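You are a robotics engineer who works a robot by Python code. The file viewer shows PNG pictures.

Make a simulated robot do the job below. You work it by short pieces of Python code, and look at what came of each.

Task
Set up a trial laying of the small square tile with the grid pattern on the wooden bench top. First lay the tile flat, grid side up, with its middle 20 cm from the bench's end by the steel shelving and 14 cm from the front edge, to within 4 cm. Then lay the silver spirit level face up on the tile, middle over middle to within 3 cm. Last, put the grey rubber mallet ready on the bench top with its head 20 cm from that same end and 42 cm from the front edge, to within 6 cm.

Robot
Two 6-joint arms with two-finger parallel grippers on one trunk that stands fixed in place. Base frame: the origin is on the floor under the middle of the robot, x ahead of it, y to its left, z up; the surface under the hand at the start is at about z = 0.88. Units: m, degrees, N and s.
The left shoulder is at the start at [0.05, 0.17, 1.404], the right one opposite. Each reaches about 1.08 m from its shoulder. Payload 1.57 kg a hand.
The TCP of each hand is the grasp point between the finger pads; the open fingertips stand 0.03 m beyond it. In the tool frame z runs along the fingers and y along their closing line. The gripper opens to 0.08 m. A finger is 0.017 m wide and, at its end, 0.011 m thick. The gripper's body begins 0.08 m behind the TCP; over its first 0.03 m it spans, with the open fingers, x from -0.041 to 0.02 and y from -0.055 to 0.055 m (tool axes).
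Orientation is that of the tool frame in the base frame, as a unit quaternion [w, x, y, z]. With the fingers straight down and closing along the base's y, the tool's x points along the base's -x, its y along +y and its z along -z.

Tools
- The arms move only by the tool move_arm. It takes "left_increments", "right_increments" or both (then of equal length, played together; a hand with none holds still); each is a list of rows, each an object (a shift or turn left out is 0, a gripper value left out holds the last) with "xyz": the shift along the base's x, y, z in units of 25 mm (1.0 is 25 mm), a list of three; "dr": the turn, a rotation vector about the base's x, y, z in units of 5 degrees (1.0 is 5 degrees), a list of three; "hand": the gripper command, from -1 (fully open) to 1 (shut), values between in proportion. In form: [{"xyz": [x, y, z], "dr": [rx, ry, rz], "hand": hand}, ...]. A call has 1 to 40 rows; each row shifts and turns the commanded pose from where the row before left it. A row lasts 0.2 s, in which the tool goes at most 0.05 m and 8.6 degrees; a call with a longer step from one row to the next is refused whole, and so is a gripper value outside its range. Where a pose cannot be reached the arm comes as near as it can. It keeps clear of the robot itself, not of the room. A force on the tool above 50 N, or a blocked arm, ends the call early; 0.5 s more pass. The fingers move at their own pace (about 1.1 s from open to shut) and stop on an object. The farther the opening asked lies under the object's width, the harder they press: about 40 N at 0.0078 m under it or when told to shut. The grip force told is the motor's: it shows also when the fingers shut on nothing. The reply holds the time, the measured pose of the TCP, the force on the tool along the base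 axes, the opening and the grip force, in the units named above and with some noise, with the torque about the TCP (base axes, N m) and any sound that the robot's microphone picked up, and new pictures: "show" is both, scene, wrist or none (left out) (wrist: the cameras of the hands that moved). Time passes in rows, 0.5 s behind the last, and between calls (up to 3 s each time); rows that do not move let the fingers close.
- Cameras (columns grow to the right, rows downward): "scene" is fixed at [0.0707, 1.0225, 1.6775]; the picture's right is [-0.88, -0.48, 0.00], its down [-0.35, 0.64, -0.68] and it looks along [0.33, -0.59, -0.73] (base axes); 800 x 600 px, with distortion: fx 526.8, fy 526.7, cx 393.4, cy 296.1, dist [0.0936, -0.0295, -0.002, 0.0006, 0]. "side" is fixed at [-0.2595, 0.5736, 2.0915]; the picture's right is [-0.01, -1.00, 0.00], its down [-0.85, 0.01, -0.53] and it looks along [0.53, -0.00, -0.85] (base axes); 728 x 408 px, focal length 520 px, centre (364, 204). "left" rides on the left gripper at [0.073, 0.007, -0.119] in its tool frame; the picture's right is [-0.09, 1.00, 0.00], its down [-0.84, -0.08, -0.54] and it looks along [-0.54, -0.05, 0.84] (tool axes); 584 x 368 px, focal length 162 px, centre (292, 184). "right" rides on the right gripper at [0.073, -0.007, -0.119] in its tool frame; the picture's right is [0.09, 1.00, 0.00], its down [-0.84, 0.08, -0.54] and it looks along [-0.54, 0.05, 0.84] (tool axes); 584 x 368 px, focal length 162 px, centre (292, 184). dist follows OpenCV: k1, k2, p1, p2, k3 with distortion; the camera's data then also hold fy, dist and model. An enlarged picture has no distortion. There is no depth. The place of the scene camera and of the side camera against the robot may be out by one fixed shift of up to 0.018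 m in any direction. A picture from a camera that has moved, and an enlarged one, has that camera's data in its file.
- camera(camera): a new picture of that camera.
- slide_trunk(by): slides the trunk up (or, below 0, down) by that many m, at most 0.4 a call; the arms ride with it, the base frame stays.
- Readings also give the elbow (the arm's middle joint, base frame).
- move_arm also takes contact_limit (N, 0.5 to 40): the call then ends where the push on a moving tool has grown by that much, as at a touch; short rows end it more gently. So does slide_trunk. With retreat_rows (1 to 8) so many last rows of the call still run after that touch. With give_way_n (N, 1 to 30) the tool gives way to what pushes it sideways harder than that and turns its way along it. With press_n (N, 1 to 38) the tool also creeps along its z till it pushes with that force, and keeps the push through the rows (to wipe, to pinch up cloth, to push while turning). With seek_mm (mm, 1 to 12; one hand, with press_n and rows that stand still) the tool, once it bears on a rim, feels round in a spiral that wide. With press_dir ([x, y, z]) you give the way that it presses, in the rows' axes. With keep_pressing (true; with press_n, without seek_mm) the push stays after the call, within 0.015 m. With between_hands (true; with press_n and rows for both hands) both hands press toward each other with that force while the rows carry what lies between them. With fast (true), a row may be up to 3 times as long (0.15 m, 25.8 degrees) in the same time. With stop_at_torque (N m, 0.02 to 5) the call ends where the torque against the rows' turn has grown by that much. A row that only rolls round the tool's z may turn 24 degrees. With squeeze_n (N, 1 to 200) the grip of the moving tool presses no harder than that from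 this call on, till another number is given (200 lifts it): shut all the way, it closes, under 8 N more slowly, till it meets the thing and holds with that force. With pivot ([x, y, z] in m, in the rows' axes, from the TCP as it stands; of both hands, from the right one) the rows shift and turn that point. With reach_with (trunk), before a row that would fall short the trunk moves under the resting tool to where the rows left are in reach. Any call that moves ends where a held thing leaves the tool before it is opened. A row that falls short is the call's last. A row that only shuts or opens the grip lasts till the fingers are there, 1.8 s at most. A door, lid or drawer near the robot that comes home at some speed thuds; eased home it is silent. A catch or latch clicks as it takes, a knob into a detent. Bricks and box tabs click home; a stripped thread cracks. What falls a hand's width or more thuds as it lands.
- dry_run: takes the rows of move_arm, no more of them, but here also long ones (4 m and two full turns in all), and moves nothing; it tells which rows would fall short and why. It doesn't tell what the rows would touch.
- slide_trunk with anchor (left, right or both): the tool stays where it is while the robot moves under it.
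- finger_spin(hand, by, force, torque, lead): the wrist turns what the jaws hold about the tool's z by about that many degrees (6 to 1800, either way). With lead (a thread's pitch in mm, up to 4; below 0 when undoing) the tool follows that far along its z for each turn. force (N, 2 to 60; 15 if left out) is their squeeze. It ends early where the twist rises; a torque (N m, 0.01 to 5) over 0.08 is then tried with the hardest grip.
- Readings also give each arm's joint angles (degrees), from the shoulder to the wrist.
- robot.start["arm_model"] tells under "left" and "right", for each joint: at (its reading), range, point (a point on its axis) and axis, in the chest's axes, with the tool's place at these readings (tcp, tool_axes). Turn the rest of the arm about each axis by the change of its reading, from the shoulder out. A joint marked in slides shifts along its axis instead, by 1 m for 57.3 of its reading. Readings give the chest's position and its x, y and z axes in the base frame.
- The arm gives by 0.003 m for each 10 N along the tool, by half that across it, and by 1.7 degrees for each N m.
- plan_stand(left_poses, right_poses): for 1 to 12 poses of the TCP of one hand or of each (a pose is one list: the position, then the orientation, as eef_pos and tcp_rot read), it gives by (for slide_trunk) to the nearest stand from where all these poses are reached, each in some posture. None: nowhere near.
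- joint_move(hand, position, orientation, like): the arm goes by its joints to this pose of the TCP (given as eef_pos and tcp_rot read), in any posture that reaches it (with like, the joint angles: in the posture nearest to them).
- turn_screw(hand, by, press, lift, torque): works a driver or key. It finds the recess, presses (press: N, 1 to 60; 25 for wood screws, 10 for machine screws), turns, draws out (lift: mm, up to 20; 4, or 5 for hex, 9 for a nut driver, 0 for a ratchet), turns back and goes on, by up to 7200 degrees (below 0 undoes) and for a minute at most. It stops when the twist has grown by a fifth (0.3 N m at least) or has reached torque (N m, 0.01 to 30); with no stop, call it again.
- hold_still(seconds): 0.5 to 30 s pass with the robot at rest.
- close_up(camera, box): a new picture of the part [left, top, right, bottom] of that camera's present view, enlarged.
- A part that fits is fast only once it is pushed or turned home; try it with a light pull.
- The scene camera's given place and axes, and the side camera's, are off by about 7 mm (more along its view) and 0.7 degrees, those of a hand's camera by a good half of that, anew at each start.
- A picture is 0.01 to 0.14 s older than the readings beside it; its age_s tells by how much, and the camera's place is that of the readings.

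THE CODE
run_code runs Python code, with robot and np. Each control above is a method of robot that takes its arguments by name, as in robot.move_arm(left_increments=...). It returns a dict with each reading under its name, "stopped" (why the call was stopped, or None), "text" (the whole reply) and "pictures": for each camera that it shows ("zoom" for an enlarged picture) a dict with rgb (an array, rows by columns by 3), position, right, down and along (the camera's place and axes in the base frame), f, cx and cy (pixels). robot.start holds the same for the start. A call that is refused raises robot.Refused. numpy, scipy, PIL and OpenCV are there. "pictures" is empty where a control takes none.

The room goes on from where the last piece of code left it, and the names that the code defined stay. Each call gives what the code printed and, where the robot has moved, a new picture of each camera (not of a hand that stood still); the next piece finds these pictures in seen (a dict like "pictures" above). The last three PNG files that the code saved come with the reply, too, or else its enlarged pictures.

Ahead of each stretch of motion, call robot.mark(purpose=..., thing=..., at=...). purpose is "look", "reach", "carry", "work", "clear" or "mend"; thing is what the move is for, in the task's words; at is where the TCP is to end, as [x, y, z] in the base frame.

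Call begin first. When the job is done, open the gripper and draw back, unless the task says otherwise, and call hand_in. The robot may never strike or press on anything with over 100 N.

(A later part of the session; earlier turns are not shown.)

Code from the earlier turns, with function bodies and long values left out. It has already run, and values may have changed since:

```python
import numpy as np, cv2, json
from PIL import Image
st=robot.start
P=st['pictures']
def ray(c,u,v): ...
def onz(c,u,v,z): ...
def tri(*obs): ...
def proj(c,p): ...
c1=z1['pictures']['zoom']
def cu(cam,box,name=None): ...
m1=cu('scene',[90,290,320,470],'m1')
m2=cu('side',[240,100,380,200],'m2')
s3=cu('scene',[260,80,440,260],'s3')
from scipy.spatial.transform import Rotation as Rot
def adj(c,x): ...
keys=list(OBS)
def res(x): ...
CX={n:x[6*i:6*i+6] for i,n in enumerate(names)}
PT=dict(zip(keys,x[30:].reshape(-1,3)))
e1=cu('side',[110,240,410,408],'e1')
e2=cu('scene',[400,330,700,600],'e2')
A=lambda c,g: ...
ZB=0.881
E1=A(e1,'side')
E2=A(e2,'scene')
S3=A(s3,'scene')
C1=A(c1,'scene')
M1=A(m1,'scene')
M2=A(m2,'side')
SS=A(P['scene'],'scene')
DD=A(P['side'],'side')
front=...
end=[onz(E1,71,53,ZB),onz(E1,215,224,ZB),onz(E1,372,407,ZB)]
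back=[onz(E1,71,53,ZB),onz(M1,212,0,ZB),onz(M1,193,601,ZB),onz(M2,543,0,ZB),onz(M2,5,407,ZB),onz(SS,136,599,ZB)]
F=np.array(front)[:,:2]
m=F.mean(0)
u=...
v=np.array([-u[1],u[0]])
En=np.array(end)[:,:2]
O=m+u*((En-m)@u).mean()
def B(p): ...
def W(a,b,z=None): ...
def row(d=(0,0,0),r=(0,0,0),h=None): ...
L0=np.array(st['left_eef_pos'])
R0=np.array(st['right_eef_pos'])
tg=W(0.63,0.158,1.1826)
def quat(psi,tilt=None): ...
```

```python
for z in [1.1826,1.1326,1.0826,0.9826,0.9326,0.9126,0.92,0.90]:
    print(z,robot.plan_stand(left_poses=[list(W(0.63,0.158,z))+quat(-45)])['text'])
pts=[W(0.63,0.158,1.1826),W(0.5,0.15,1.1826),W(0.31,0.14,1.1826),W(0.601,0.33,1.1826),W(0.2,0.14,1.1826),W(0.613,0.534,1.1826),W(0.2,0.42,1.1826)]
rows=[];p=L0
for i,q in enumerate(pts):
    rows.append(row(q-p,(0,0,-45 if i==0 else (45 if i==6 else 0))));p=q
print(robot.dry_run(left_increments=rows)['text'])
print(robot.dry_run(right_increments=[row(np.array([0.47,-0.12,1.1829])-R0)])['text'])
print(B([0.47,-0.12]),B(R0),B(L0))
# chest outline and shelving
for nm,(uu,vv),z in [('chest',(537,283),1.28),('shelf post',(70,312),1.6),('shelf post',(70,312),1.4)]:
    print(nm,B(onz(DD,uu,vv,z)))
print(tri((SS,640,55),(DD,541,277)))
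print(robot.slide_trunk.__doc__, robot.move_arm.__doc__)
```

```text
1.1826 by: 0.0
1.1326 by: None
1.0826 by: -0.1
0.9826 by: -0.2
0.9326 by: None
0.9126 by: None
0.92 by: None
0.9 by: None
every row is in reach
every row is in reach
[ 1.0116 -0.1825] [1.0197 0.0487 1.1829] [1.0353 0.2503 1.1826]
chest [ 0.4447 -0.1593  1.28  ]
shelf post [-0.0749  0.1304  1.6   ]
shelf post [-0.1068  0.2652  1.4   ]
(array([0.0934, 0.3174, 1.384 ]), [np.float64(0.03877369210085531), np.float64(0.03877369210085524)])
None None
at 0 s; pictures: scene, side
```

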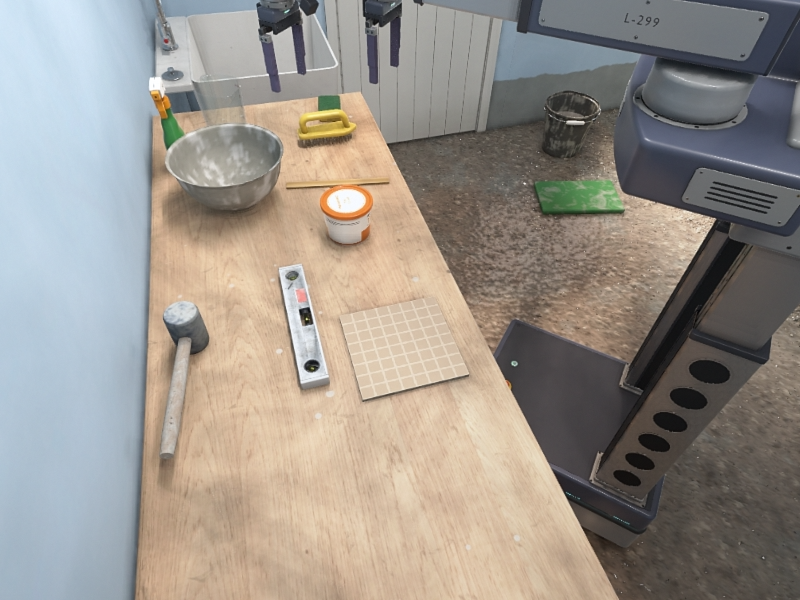

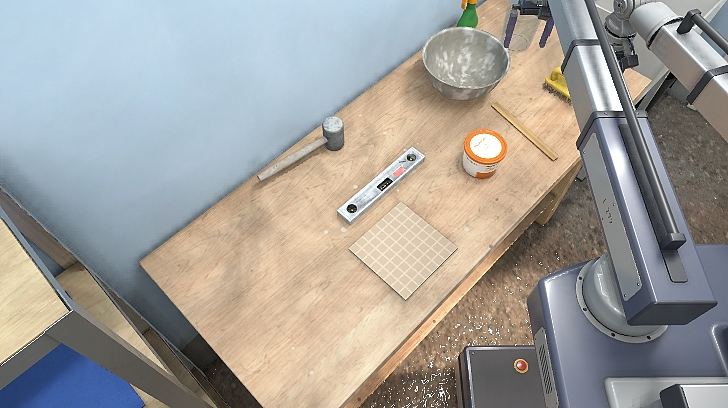

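```python
def prof(n):
    t=np.linspace(0,1,n+1); k=min(3.0/n,0.5)
    tt=(t[1:]+t[:-1])/2
    w=np.minimum(1,np.minimum(tt,1-tt)/k); w=np.sin(w*np.pi/2)
    return w/w.sum()
def nrows(d,r,vmax=0.04,wmax=7.5):
    n=2
    while True:
        w=prof(n).max()
        if np.linalg.norm(d)*w<=vmax and np.linalg.norm(r)*w<=wmax: return n
        n+=1
def rows_for(d,r=(0,0,0),h=None,n=None,vmax=0.04):
    d=np.array(d,float);r=np.array(r,float)
    n=n or nrows(d,r,vmax)
    return [row(d*w,r*w,h) for w in prof(n)]
def rep(r):
    global last
    last=r
    p=np.array(r['left_eef_pos']);q=r['left_tcp_rot']
    R=Rot.from_quat([q[1],q[2],q[3],q[0]]).as_matrix()
    print('stopped',r['stopped'],'t',r['time_s'],'L',p,'bench',B(p),'yaw',round(np.degrees(np.arctan2(-R[0,1],R[1,1])),1),'z-axis',R[:,2],'F',r['left_ft_force'],'T',r['left_wrist_torque'],'w',r['left_grip_width'],r['left_finger_force'],'| R',r['right_eef_pos'],r['right_ft_force'])
    for ln in r['text'].split('\n'):
        if 'sound' in ln.lower() or 'heard' in ln.lower() or 'short' in ln.lower(): print('  ',ln)
tg=W(0.628,0.156,L0[2])
robot.mark(purpose='reach',thing='tile',at=[float(tg[0]),float(tg[1]),0.913])
dL=tg-L0;dL[2]=0;dR=np.array([0.49,-0.09,R0[2]])-R0
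n=nrows(dL,(0,0,-45))
r=robot.move_arm(left_increments=rows_for(dL,(0,0,-45),n=n),right_increments=rows_for(dR,n=n));rep(r)
if r['stopped'] is None and B(r['right_eef_pos'])[1]<-0.12 and np.linalg.norm(np.array(r['left_eef_pos'])[:2]-tg[:2])<0.005:
    r=robot.slide_trunk(by=-0.255);rep(r);print(r['text'])
```

```text
stopped None t 3.2 L [0.4386 0.3914 1.183 ] bench [0.6276 0.1567 1.183 ] yaw -44.8 z-axis [ 0.0015  0.0037 -1.    ] F [1.1, 0.6, -0.4] T [-0.03, 0.01, -0.02] w 0.0795 0.1 | R [0.4888, -0.0911, 1.1838] [0.4, -0.5, 1.2]
stopped None t 6.5 L [0.4392 0.393  0.9274] bench [0.6269 0.1582 0.9274] yaw -44.8 z-axis [ 0.0015  0.0037 -1.    ] F [-0.2, -0.2, -0.5] T [-0.02, 0.0, -0.02] w 0.0795 0.0 | R [0.4887, -0.0911, 0.9292] [0.1, -0.4, -0.3]
time_s: 6.5
left_eef_pos: [0.4392, 0.393, 0.9274]
left_tcp_rot: [0.0, 0.381, 0.925, 0.002]
left_ft_force: [-0.2, -0.2, -0.5]
left_wrist_torque: [-0.02, 0.0, -0.02]
left_grip_width: 0.0795
left_finger_force: 0.0
left_joint angles: [29.5, 0.0, 0.6, 2.1, -0.2, -89.8, -74.4]
left_elbow: [0.3529, 0.3417, 1.1509]
right_eef_pos: [0.4887, -0.0911, 0.9292]
right_tcp_rot: [0.0, 0.0, 1.0, 0.0]
right_ft_force: [0.1, -0.4, -0.3]
right_wrist_torque: [-0.01, -0.01, 0.02]
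right_grip_width: 0.0799
right_finger_force: 0.1
right_joint angles: [-10.2, 0.0, 1.2, 1.4, 0.0, -90.0, 10.2]
right_elbow: [0.3887, -0.1096, 1.1481]
trunk travel left (down, up): [-0.654, 0.316]
chest position: [-0.0003, 0.0006, 1.1483]
chest axes: [[1.0, 0.0, 0.0], [0.0, 1.0, -0.0004], [0.0, 0.0004, 1.0]]
at 7 s; pictures: scene, right, left, side
```

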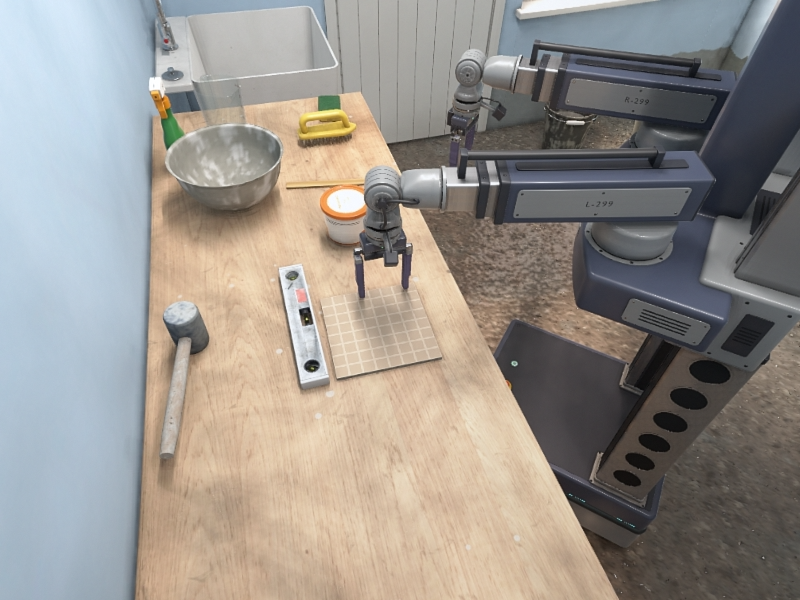

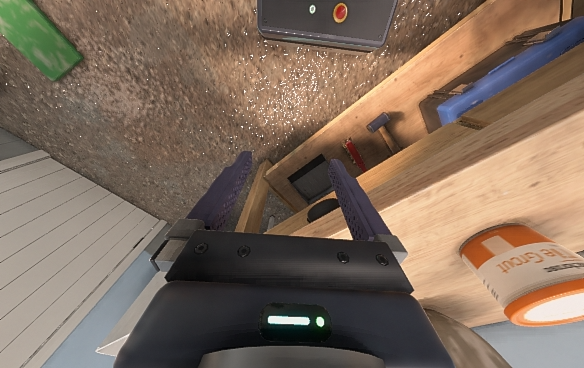

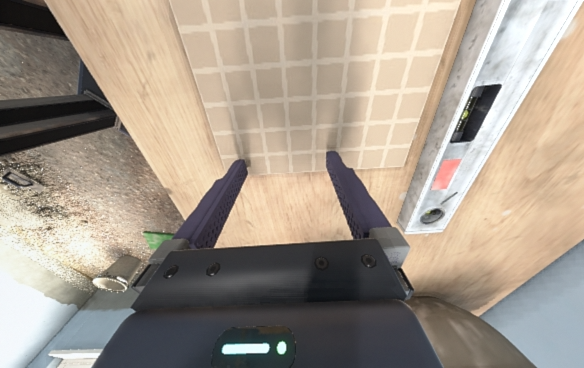

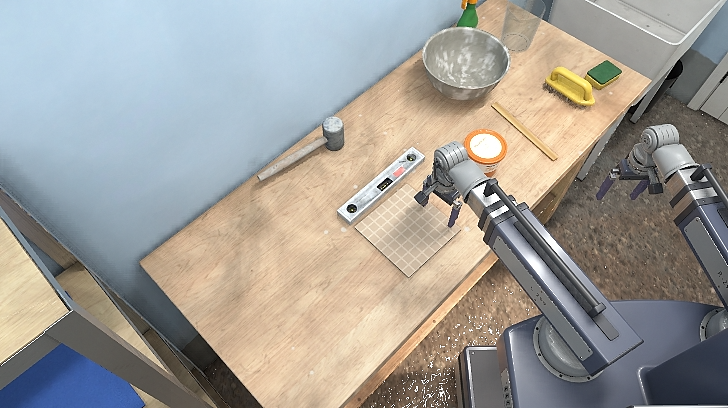

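```python
c1b=cu('scene',[300,250,470,390],'c1b')
c2b=cu('side',[330,170,500,290],'c2b')
hb=robot.camera(camera='left')['pictures']['left']
Image.fromarray(hb['rgb']).resize((1168,736),Image.LANCZOS).save('hb.png')
```

```text
at 7 s; pictures: c1b.png, c2b.png, hb.png
```

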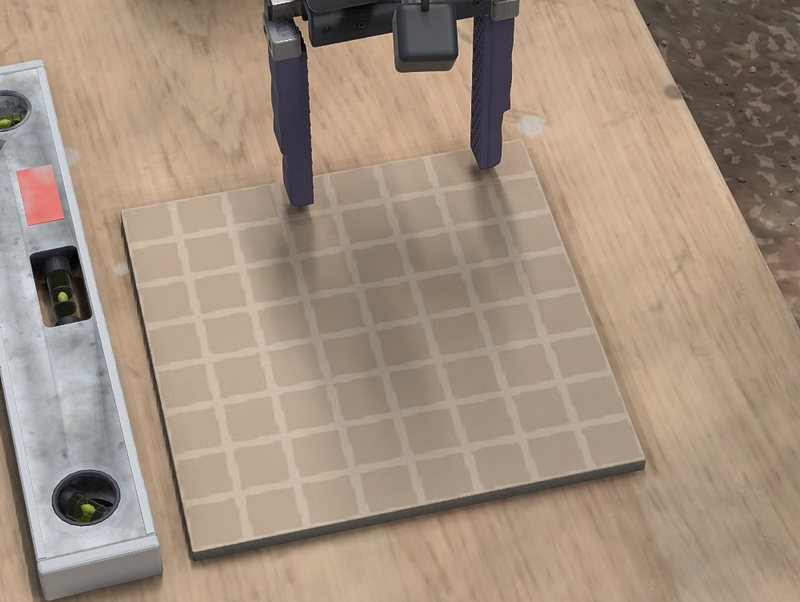

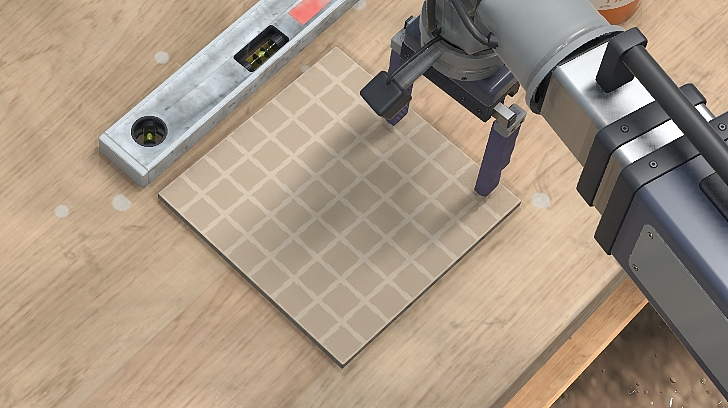

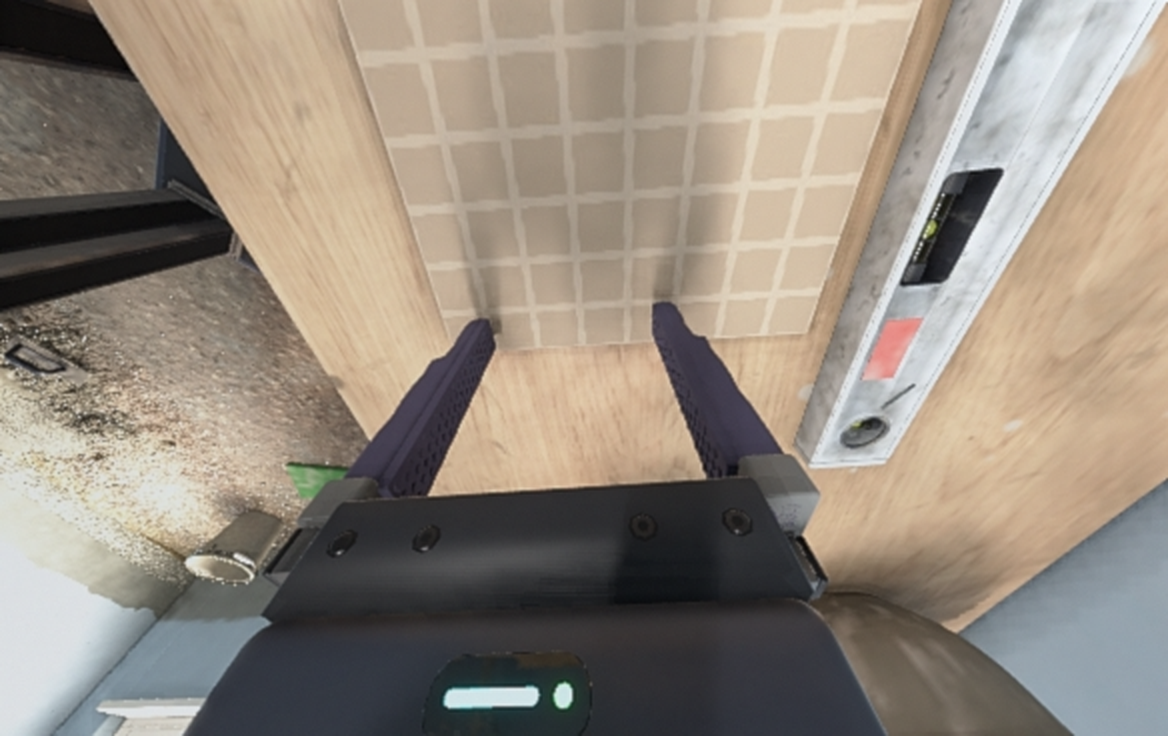

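```python
a1=A(c1b,'scene');a2=A(c2b,'side')
T2=[]
for a,b in [((122,210),(337,46)),((522,140),(521,201)),((645,461),(342,362)),((192,552),(159,194))]:
    p,e=tri((a1,*a),(a2,*b));print(B(p),np.round(e,4));T2.append(B(p))
print('centre',np.mean(T2,0))
print('bottom corners',B(tri((a1,644,469),(a2,342,367))[0]),B(tri((a1,194,561),(a2,160,199))[0]))
# thickness from vertical edge in the scene camera
for (ut,vt),(ub,vb),k in [((645,461),(644,469.5),2),((192,552),(194,561),3)]:
    p=W(*T2[k]); print([ (dz,proj(a1,p-[0,0,dz])-proj(a1,p)) for dz in (0.006,0.007,0.008)])
print('finger front',B(tri((a1,487,168),(a2,482,196))[0]),'finger back',B(tri((a1,301,205),(a2,393,124))[0]))
pL=np.array(last['left_eef_pos']);pb=B(pL)
for db in(-0.0455,0.0455):
    for da in (-0.006,0,0.006):
        q=W(pb[0]+da,pb[1]+db,pL[2]-0.03);print(db,da,proj(a1,q),proj(a2,q))
print('level corner',B(tri((a1,159,543),(a2,142,174))[0]))
for uv in [(807,333),(447,345),(497,350),(655,342)]:
    print('hand cam',B(onz(hb,uv[0]/2-0.25,uv[1]/2-0.25,0.8875)))
ft1=cu('scene',[345,270,420,310],'ft1')
ft2=cu('side',[420,195,480,240],'ft2')
```

```text
[0.6533 0.285  0.8877] [0.0004 0.0004]
[0.6477 0.088  0.8862] [0.0001 0.0001]
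[0.4494 0.095  0.8877] [0.0011 0.0011]
[0.4563 0.2916 0.8854] [0.0003 0.0003]
centre [0.5517 0.1899 0.8868]
bottom corners [0.4497 0.0944 0.8805] [0.4568 0.2912 0.8776]
[(0.006, array([-1.0099,  8.2022])), (0.007, array([-1.1773,  9.5621])), (0.008, array([-1.3445, 10.9199]))]
[(0.006, array([1.0525, 8.0338])), (0.007, array([1.227 , 9.3655])), (0.008, array([ 1.4012, 10.6952]))]
finger front [0.6278 0.1113 0.8921] finger back [0.6283 0.2028 0.8922]
-0.0455 -0.006 [489.7349 172.4547] [476.0003 195.9713]
-0.0455 0 [486.107  163.6321] [481.0399 191.0994]
-0.0455 0.006 [482.5051 154.8729] [486.063  186.2435]
0.0455 -0.006 [303.5905 210.4384] [386.7242 124.5587]
0.0455 0 [300.5858 201.3344] [391.7846 119.9189]
0.0455 0.006 [297.6029 192.2968] [396.8288 115.2938]
level corner [0.4517 0.3052 0.9047]
hand cam [0.6445 0.2793 0.8875]
hand cam [0.6342 0.0796 0.8875]
hand cam [0.6399 0.1068 0.8875]
hand cam [0.6427 0.1959 0.8875]
at 7 s; pictures: ft1.png, ft2.png
```

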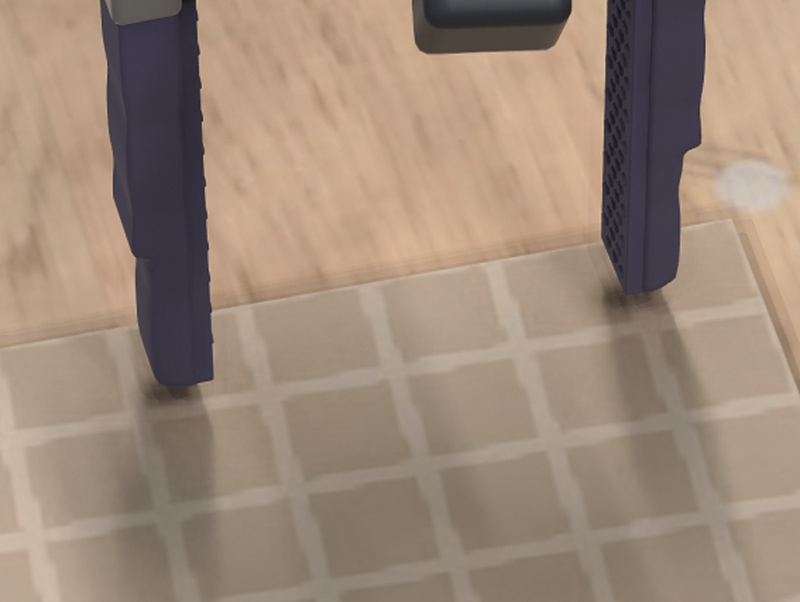

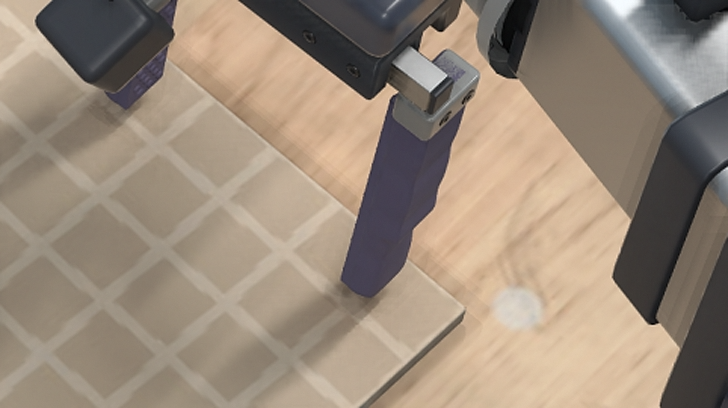

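```python
g1=A(ft1,'scene');g2=A(ft2,'side')
for nm,a,b in [('tile B',(733,220),(465,310)),('front pad corner',(626,292),(346,288)),('front outer corner',(667,288),(369,297)),('back pad corner',(211,380),(126,109)),('grid x1',(523,352),(250,258)),('spot',(752,185),(517,308))]:
    p,e=tri((g1,*a),(g2,*b));print(nm,B(p),np.round(e,4))
# hand camera: fit tile plane from grid
hz=cu('left',[160,0,470,195],'hz')
```

```text
tile B [0.6468 0.0877 0.8875] [0.0001 0.0001]
front pad corner [0.6252 0.1154 0.8955] [0.0011 0.0011]
front outer corner [0.6262 0.108  0.8951] [0.0005 0.0005]
back pad corner [0.6235 0.1987 0.8979] [0.0001 0.0001]
grid x1 [0.6107 0.1401 0.9006] [0.0012 0.0012]
spot [0.6615 0.0789 0.8805] [0.0002 0.0002]
at 7 s; pictures: hz.png
```

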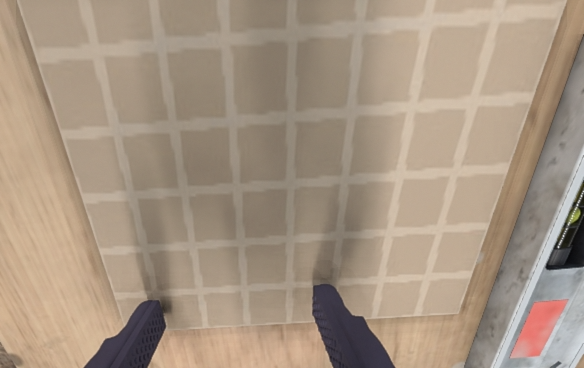

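```python
def goto(a,b,dpsi=0,h=None,vmax=0.04,n=None,**kw):
    p=np.array(last['left_eef_pos']);d=np.r_[W(a,b)-p[:2],0]
    r=robot.move_arm(left_increments=rows_for(d,(0,0,dpsi),h,n=n,vmax=vmax),**kw);rep(r);return r
def mk(purpose,thing,a,b,z): robot.mark(purpose=purpose,thing=thing,at=[float(k) for k in W(a,b,z)])
mk('reach','tile',0.668,0.187,0.913)
r=goto(0.668,0.187,vmax=0.02,show='scene')
Image.fromarray(r['pictures']['scene']['rgb'][230:400,280:480]).resize((800,680),Image.LANCZOS).save('t.png')
r=robot.slide_trunk(by=-0.0145,contact_limit=3);rep(r)
ft1=cu('scene',[325,265,430,315],'ft1')
ft2=cu('side',[405,180,485,245],'ft2')
```

```text
stopped None t 8.2 L [0.4891 0.3828 0.9282] bench [0.6693 0.1863 0.9282] yaw -44.8 z-axis [ 0.0015  0.0037 -1.    ] F [-0.2, -0.7, -0.1] T [-0.02, -0.03, -0.01] w 0.0795 0.1 | R [0.4888, -0.0911, 0.9292] [-0.2, -0.8, 0.6]
stopped None t 9.6 L [0.4887 0.3831 0.9136] bench [0.6689 0.1862 0.9136] yaw -44.8 z-axis [ 0.0015  0.0037 -1.    ] F [0.0, 0.0, 0.4] T [0.02, -0.03, 0.04] w 0.0795 0.1 | R [0.488, -0.0904, 0.9161] [0.8, 0.2, 0.2]
at 10 s; pictures: scene, right, left, side, t.png, ft1.png, ft2.png
```

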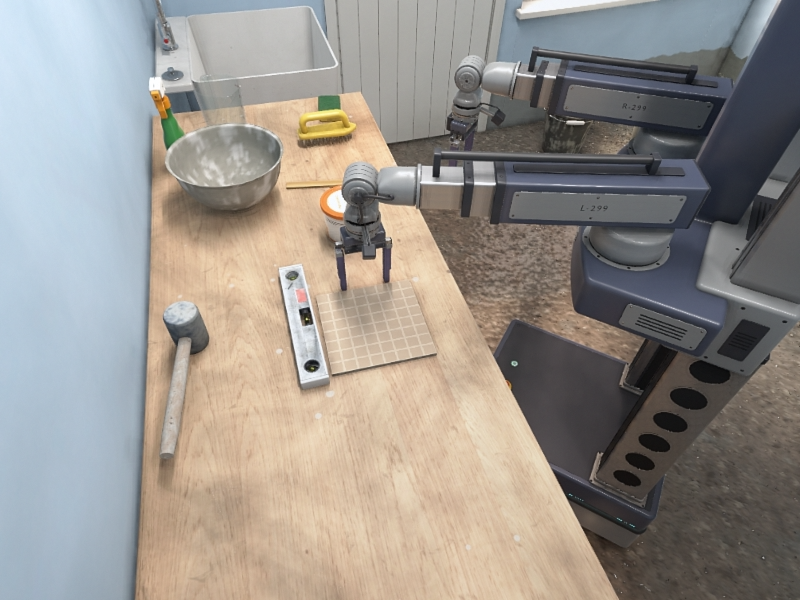

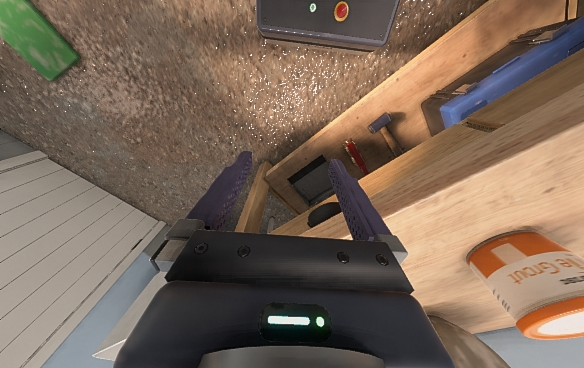

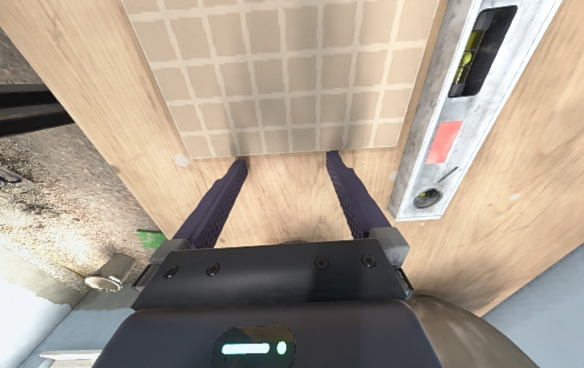

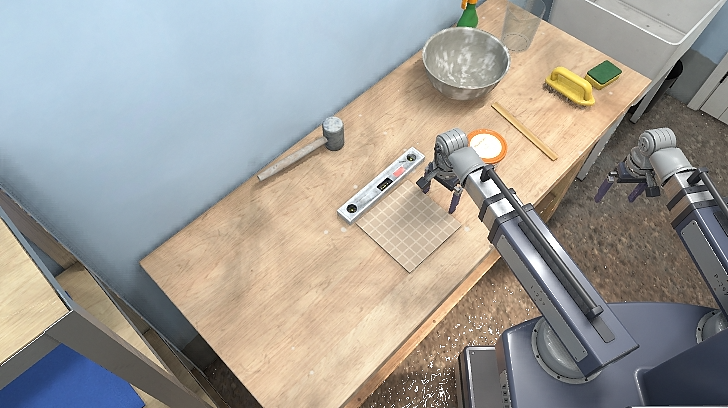

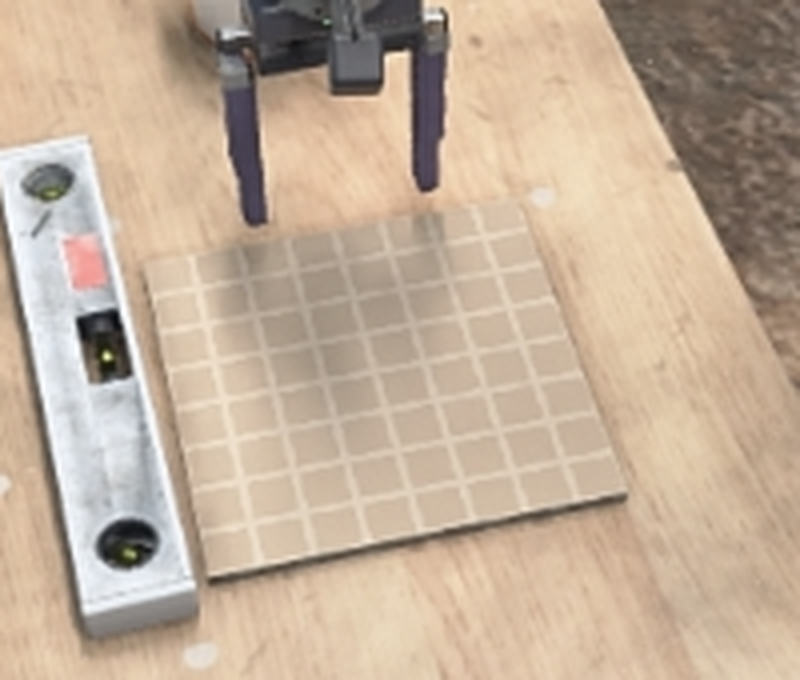

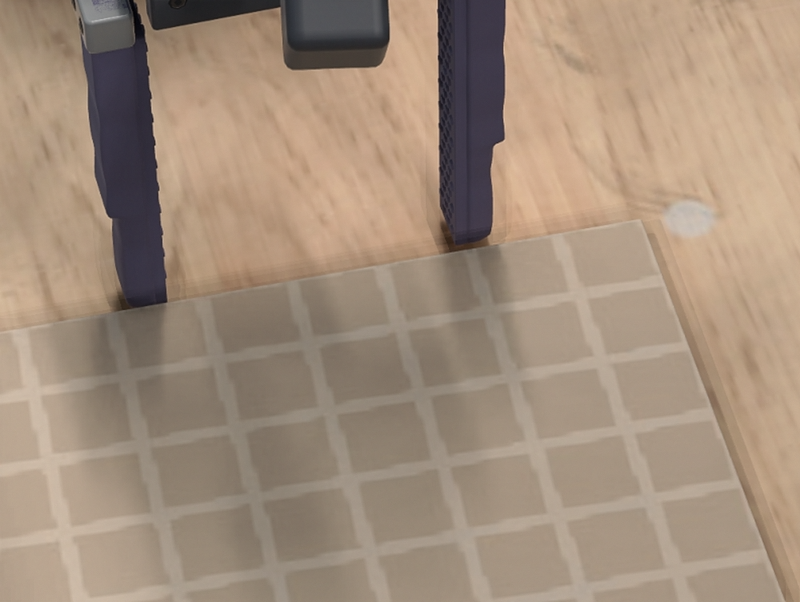

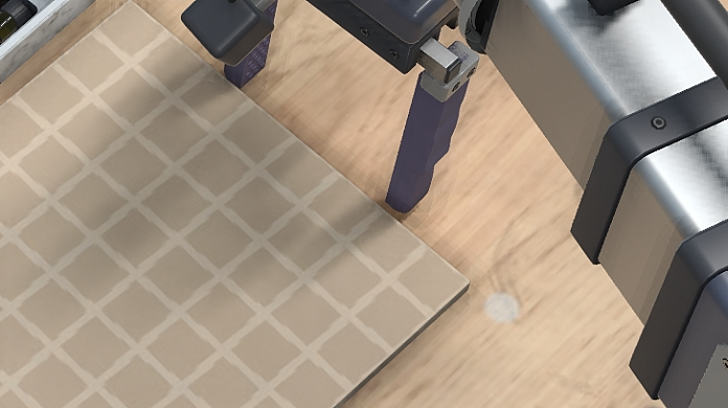

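```python
g1=A(ft1,'scene');g2=A(ft2,'side')
for nm,a,b in [('tile B',(640,220),(469,283)),('front pad corner',(456,243),(388,205)),('front outer corner',(488,239),(405,212)),('spot',(689,218),(501,307))]:
    p,e=tri((g1,*a),(g2,*b));print(nm,B(p),np.round(e,4))
c1b=cu('scene',[300,250,470,390],'c1b')
c2b=cu('side',[330,170,500,290],'c2b')
```

```text
tile B [0.6577 0.0945 0.8874] [0.0001 0.0001]
front pad corner [0.6659 0.1447 0.8833] [0.0007 0.0007]
front outer corner [0.6668 0.1363 0.8834] [0.0008 0.0008]
spot [0.6615 0.0791 0.8806] [0.0002 0.0002]
at 10 s; pictures: c1b.png, c2b.png
```

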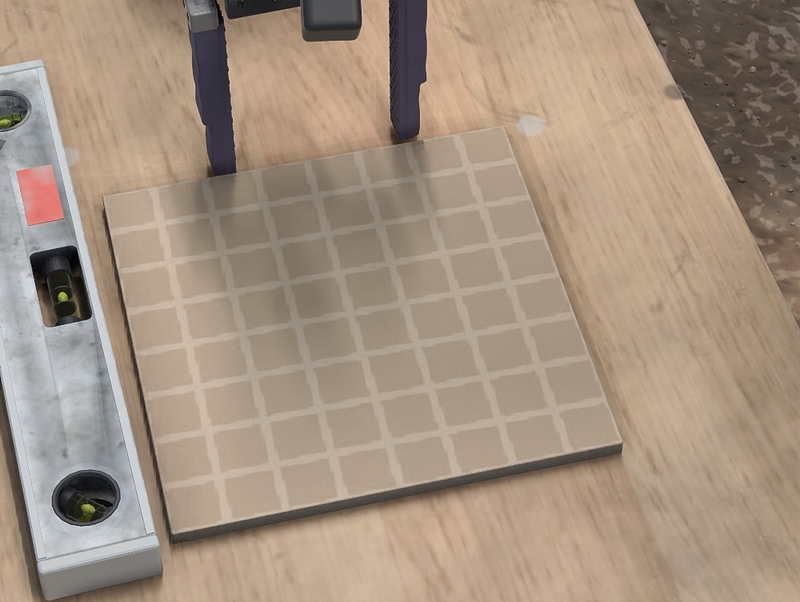

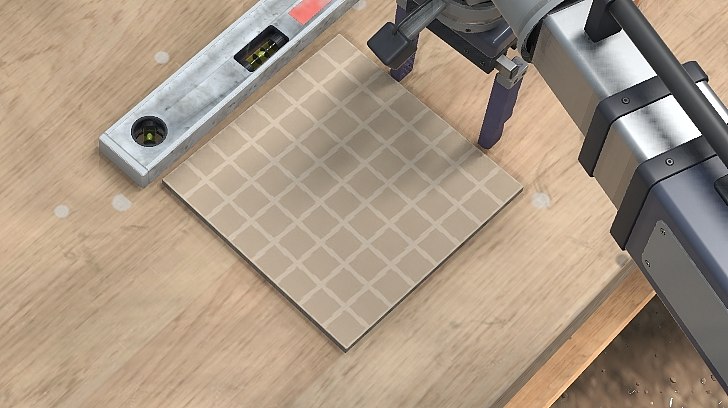

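```python
mk('carry','tile',0.304,0.133,0.9136)
p=np.array(last['left_eef_pos']);d=np.r_[W(0.304,0.133)-p[:2],0]
w=np.r_[[0.15,0.25,0.35,0.5,0.7,0.9],np.ones(17),[0.85,0.6,0.35,0.12]];w/=w.sum()
print(np.linalg.norm(d)*w.max())
r=robot.move_arm(left_increments=[row(d*k) for k in w]);rep(r)
```

```text
0.016936873395835682
stopped None t 15.3 L [0.1946 0.6015 0.9149] bench [0.3065 0.1325 0.9149] yaw -45.0 z-axis [ 0.0022 -0.0052 -1.    ] F [3.3, -2.9, 2.6] T [0.0, -0.08, -0.1] w 0.0795 0.0 | R [0.4879, -0.0906, 0.9156] [-0.3, -0.8, 0.1]
at 15 s; pictures: scene, left, side
```

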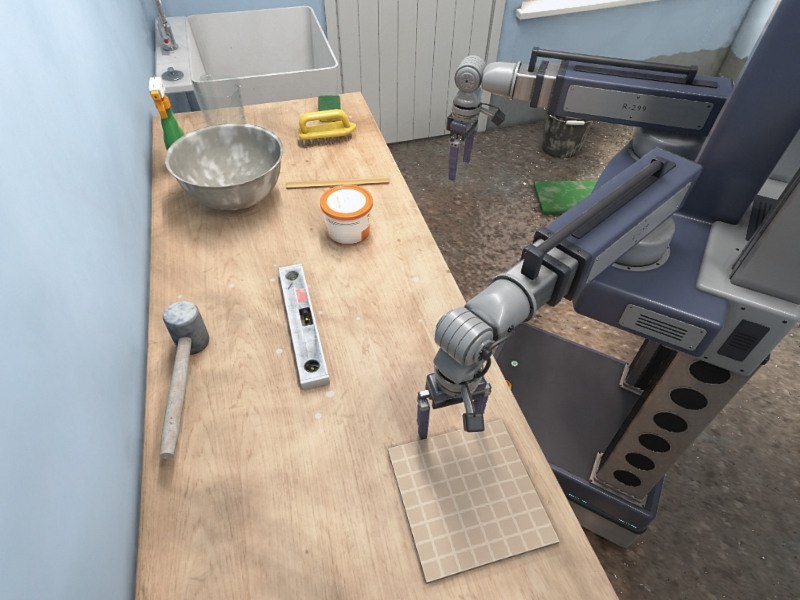

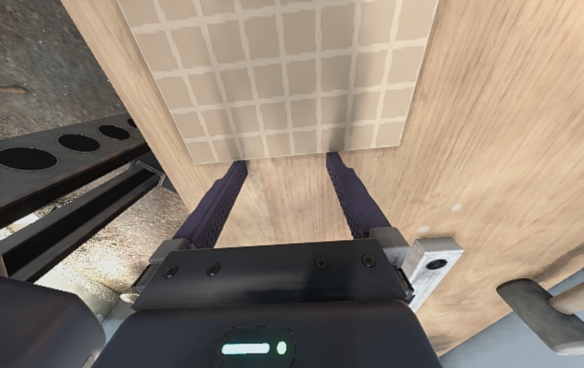

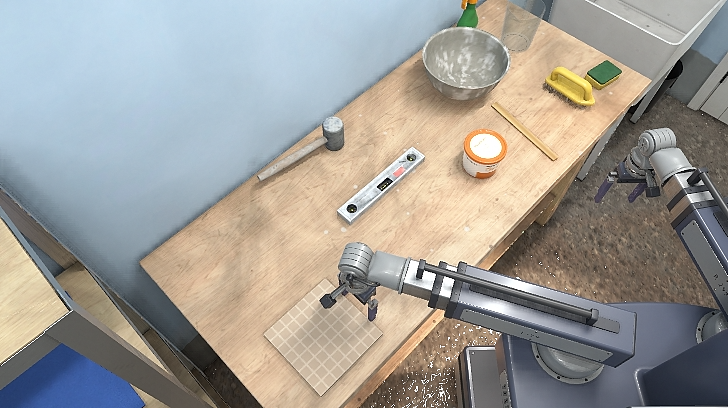

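```python
t1=cu('scene',[365,400,605,590],'t1')
t2=cu('side',[215,265,445,405],'t2')
for uv in [(388.5,448),(503,419),(559,541),(426,581)]: print(B(onz(SS,*uv,0.8873)))
for uv in [(326,278.5),(382,334),(321.5,395),(263,334)]: print(B(onz(DD,*uv,0.8873)))
```

```text
[0.3025 0.238  0.8873]
[0.3014 0.0387 0.8873]
[0.1045 0.0425 0.8873]
[0.1059 0.2399 0.8873]
[0.3025 0.2376 0.8873]
[0.299  0.042  0.8873]
[0.1063 0.0422 0.8873]
[0.103  0.24   0.8873]
at 15 s; pictures: t1.png, t2.png
```

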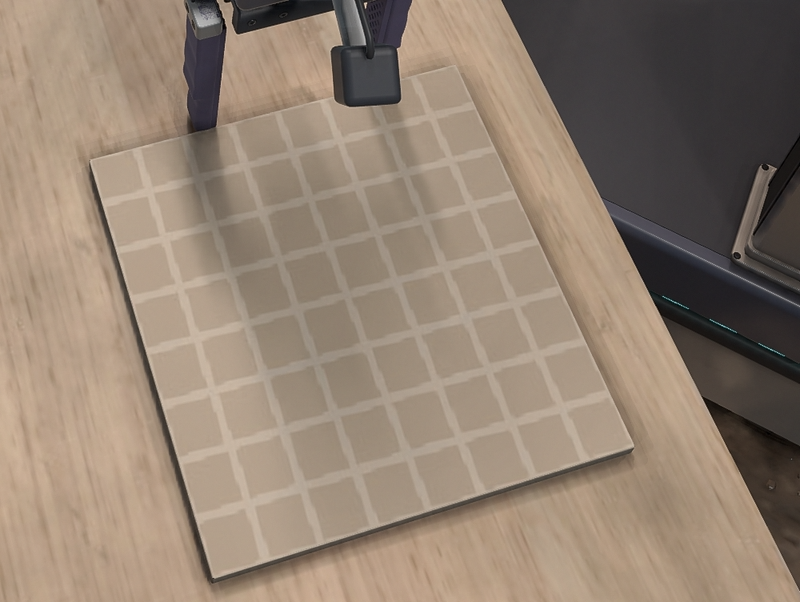

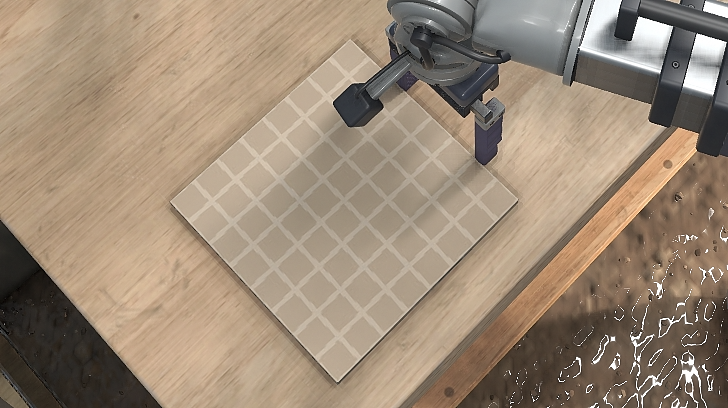

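```python
mk('clear','tile',0.325,0.14,0.96)
r=goto(0.325,0.140,n=3)
r=robot.slide_trunk(by=0.045);rep(r)
mk('reach','spirit level',0.598,0.330,0.916)
r=goto(0.598,0.330)
l1b=cu('scene',[220,255,400,395],'l1b')
```

```text
stopped None t 16.5 L [0.2116 0.5958 0.913 ] bench [0.3225 0.1405 0.913 ] yaw -45.0 z-axis [-0.0026 -0.0011 -1.    ] F [0.1, 0.0, -0.5] T [0.0, -0.02, 0.0] w 0.0795 0.0 | R [0.4881, -0.0917, 0.9144] [0.2, 0.9, -0.1]
stopped None t 17.7 L [0.211  0.5963 0.9581] bench [0.3218 0.1404 0.9581] yaw -45.0 z-axis [-0.0026 -0.0011 -1.    ] F [0.0, -0.2, 0.0] T [0.04, 0.03, 0.01] w 0.0795 0.0 | R [0.488, -0.091, 0.9588] [0.8, -0.6, 0.5]
stopped None t 20.4 L [0.5404 0.5328 0.9584] bench [0.5995 0.3286 0.9584] yaw -45.0 z-axis [-0.0045 -0.0003 -1.    ] F [0.6, 0.3, -0.9] T [-0.01, -0.03, 0.01] w 0.0795 0.0 | R [0.4884, -0.0912, 0.9586] [0.0, 0.1, 1.3]
at 20 s; pictures: scene, right, left, side, l1b.png
```

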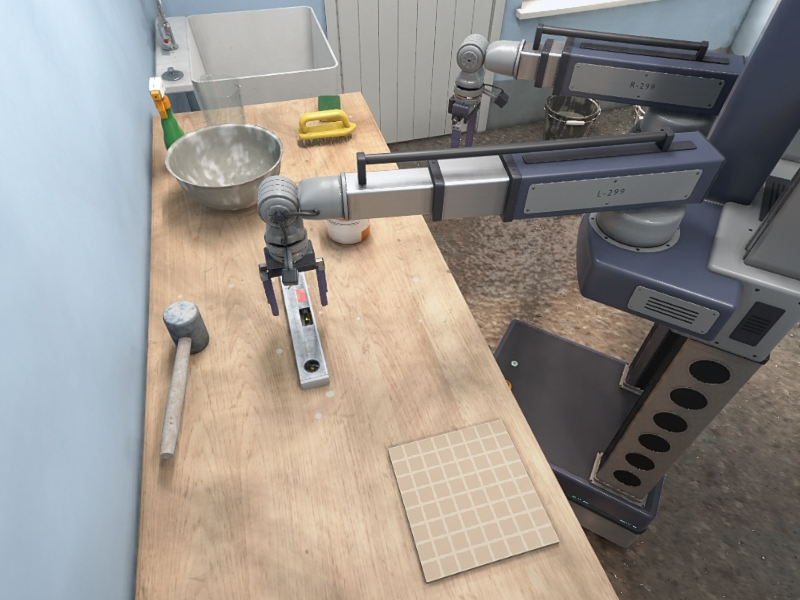

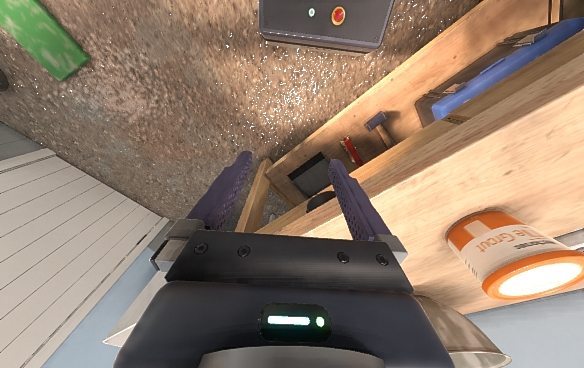

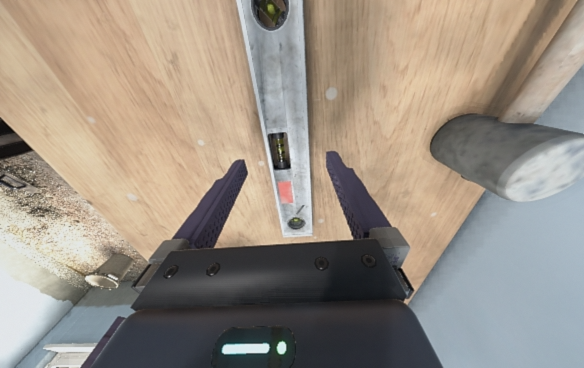

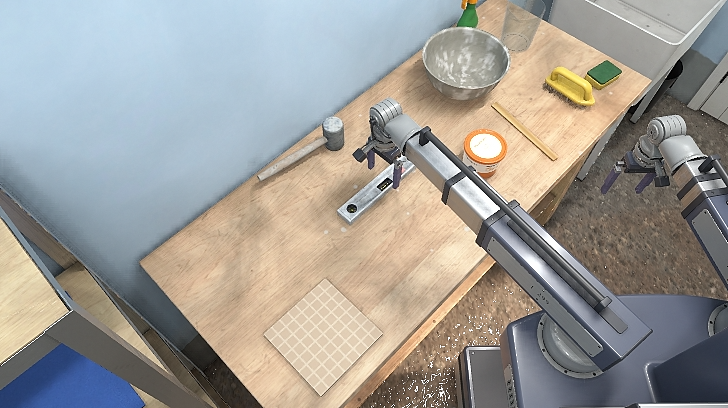

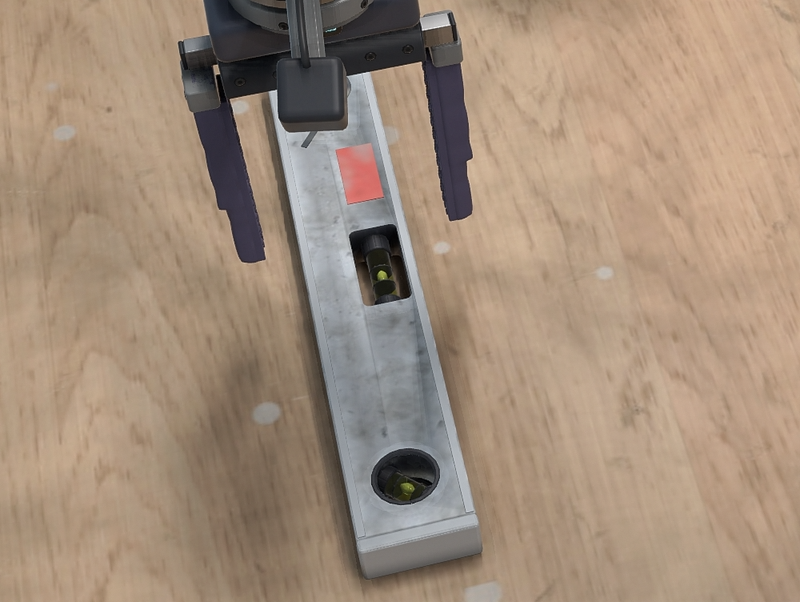

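```python
hc=seen['left']
for uv in [(282,236),(312,235),(241,0),(303,0),(279,150),(267,150),(308,148)]:
    print(uv,B(onz(hc,*uv,0.9026)))
pb=B(last['left_eef_pos']);aa=A(l1b,'scene')
for db in(-0.0455,0.0455): print(proj(aa,W(pb[0]-0.006,pb[1]+db,pb[2]-0.03)))
print('mallet top by hand cam',B(onz(hc,545,178,0.968)))
```

```text
(282, 236) [0.7344 0.2997 0.9026]
(312, 235) [0.7362 0.3482 0.9026]
(241, 0) [0.471  0.302  0.9026]
(303, 0) [0.4752 0.3479 0.9026]
(279, 150) [0.5892 0.3145 0.9026]
(267, 150) [0.588  0.3009 0.9026]
(308, 148) [0.5898 0.3473 0.9026]
[460.7768 221.7369]
[254.7409 263.7703]
mallet top by hand cam [0.6062 0.526  0.968 ]
at 20 s; pictures: none, as the robot has not moved
```

```python
r=robot.slide_trunk(by=-0.0425);rep(r)
if r['stopped'] is None:
    r=robot.move_arm(left_increments=[row(h=1)],squeeze_n=30);rep(r)
```

```text
stopped None t 21.5 L [0.5403 0.5329 0.9159] bench [0.5993 0.3286 0.9159] yaw -45.0 z-axis [-0.0026 -0.0011 -1.    ] F [1.1, 0.7, -0.6] T [-0.03, -0.01, 0.01] w 0.0795 0.1 | R [0.4885, -0.0911, 0.9158] [0.1, -0.1, 0.0]
stopped None t 23.6 L [0.5402 0.5328 0.9159] bench [0.5993 0.3285 0.9159] yaw -45.0 z-axis [ 0.  0. -1.] F [-0.2, -0.2, 0.3] T [0.03, -0.01, 0.01] w 0.0496 26.9 | R [0.4885, -0.091, 0.9158] [-0.5, 0.2, 0.1]
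at 24 s; pictures: scene, right, left, side
```

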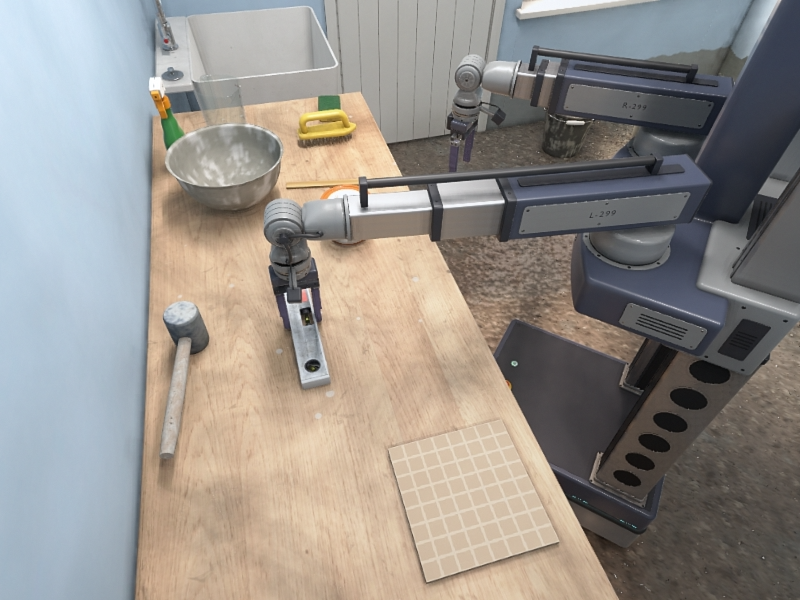

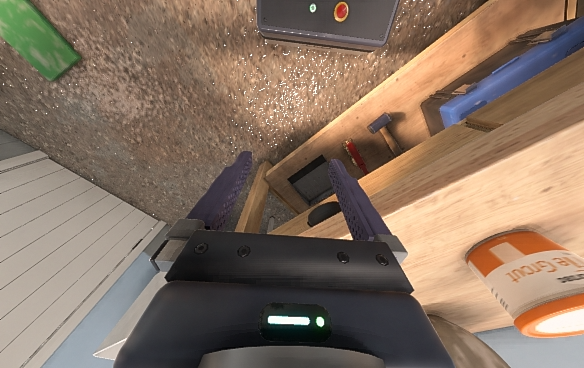

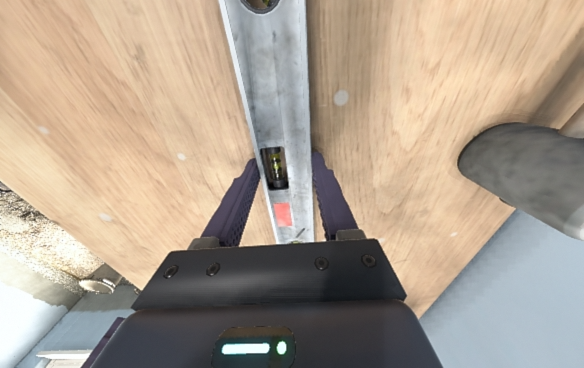

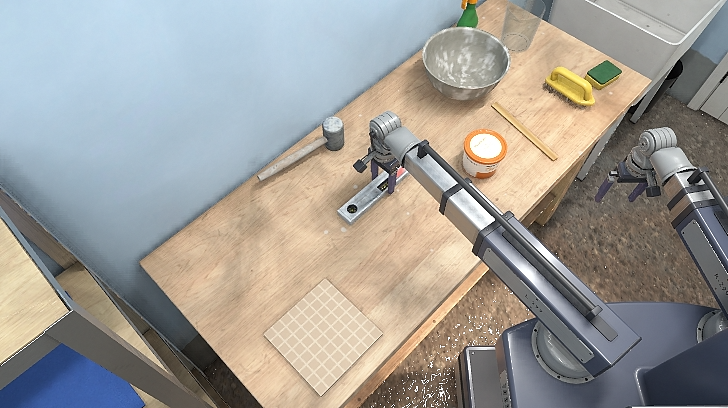

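```python
mk('carry','spirit level',0.202,0.140,0.9225)
r=robot.slide_trunk(by=0.04);rep(r)
if r['stopped'] is None and r['left_grip_width']>0.045:
    r=goto(0.202,0.140,vmax=0.035)
t1=cu('scene',[365,370,645,600],'t1')
t2=cu('side',[215,265,445,405],'t2')
```

```text
stopped None t 24.7 L [0.5406 0.5333 0.9558] bench [0.5992 0.3291 0.9558] yaw -45.0 z-axis [ 0.  0. -1.] F [-0.2, 0.3, -1.9] T [-0.03, 0.03, 0.01] w 0.0496 27.8 | R [0.4885, -0.0899, 0.9554] [-0.4, -0.5, 0.4]
stopped None t 28.0 L [0.1259 0.6807 0.9556] bench [0.2019 0.1398 0.9556] yaw -45.0 z-axis [ 0.0018 -0.0008 -1.    ] F [-0.3, 0.4, -2.6] T [0.05, 0.02, 0.0] w 0.0496 27.1 | R [0.4881, -0.0911, 0.957] [0.5, 0.0, -0.3]
at 28 s; pictures: scene, right, left, side, t1.png, t2.png
```

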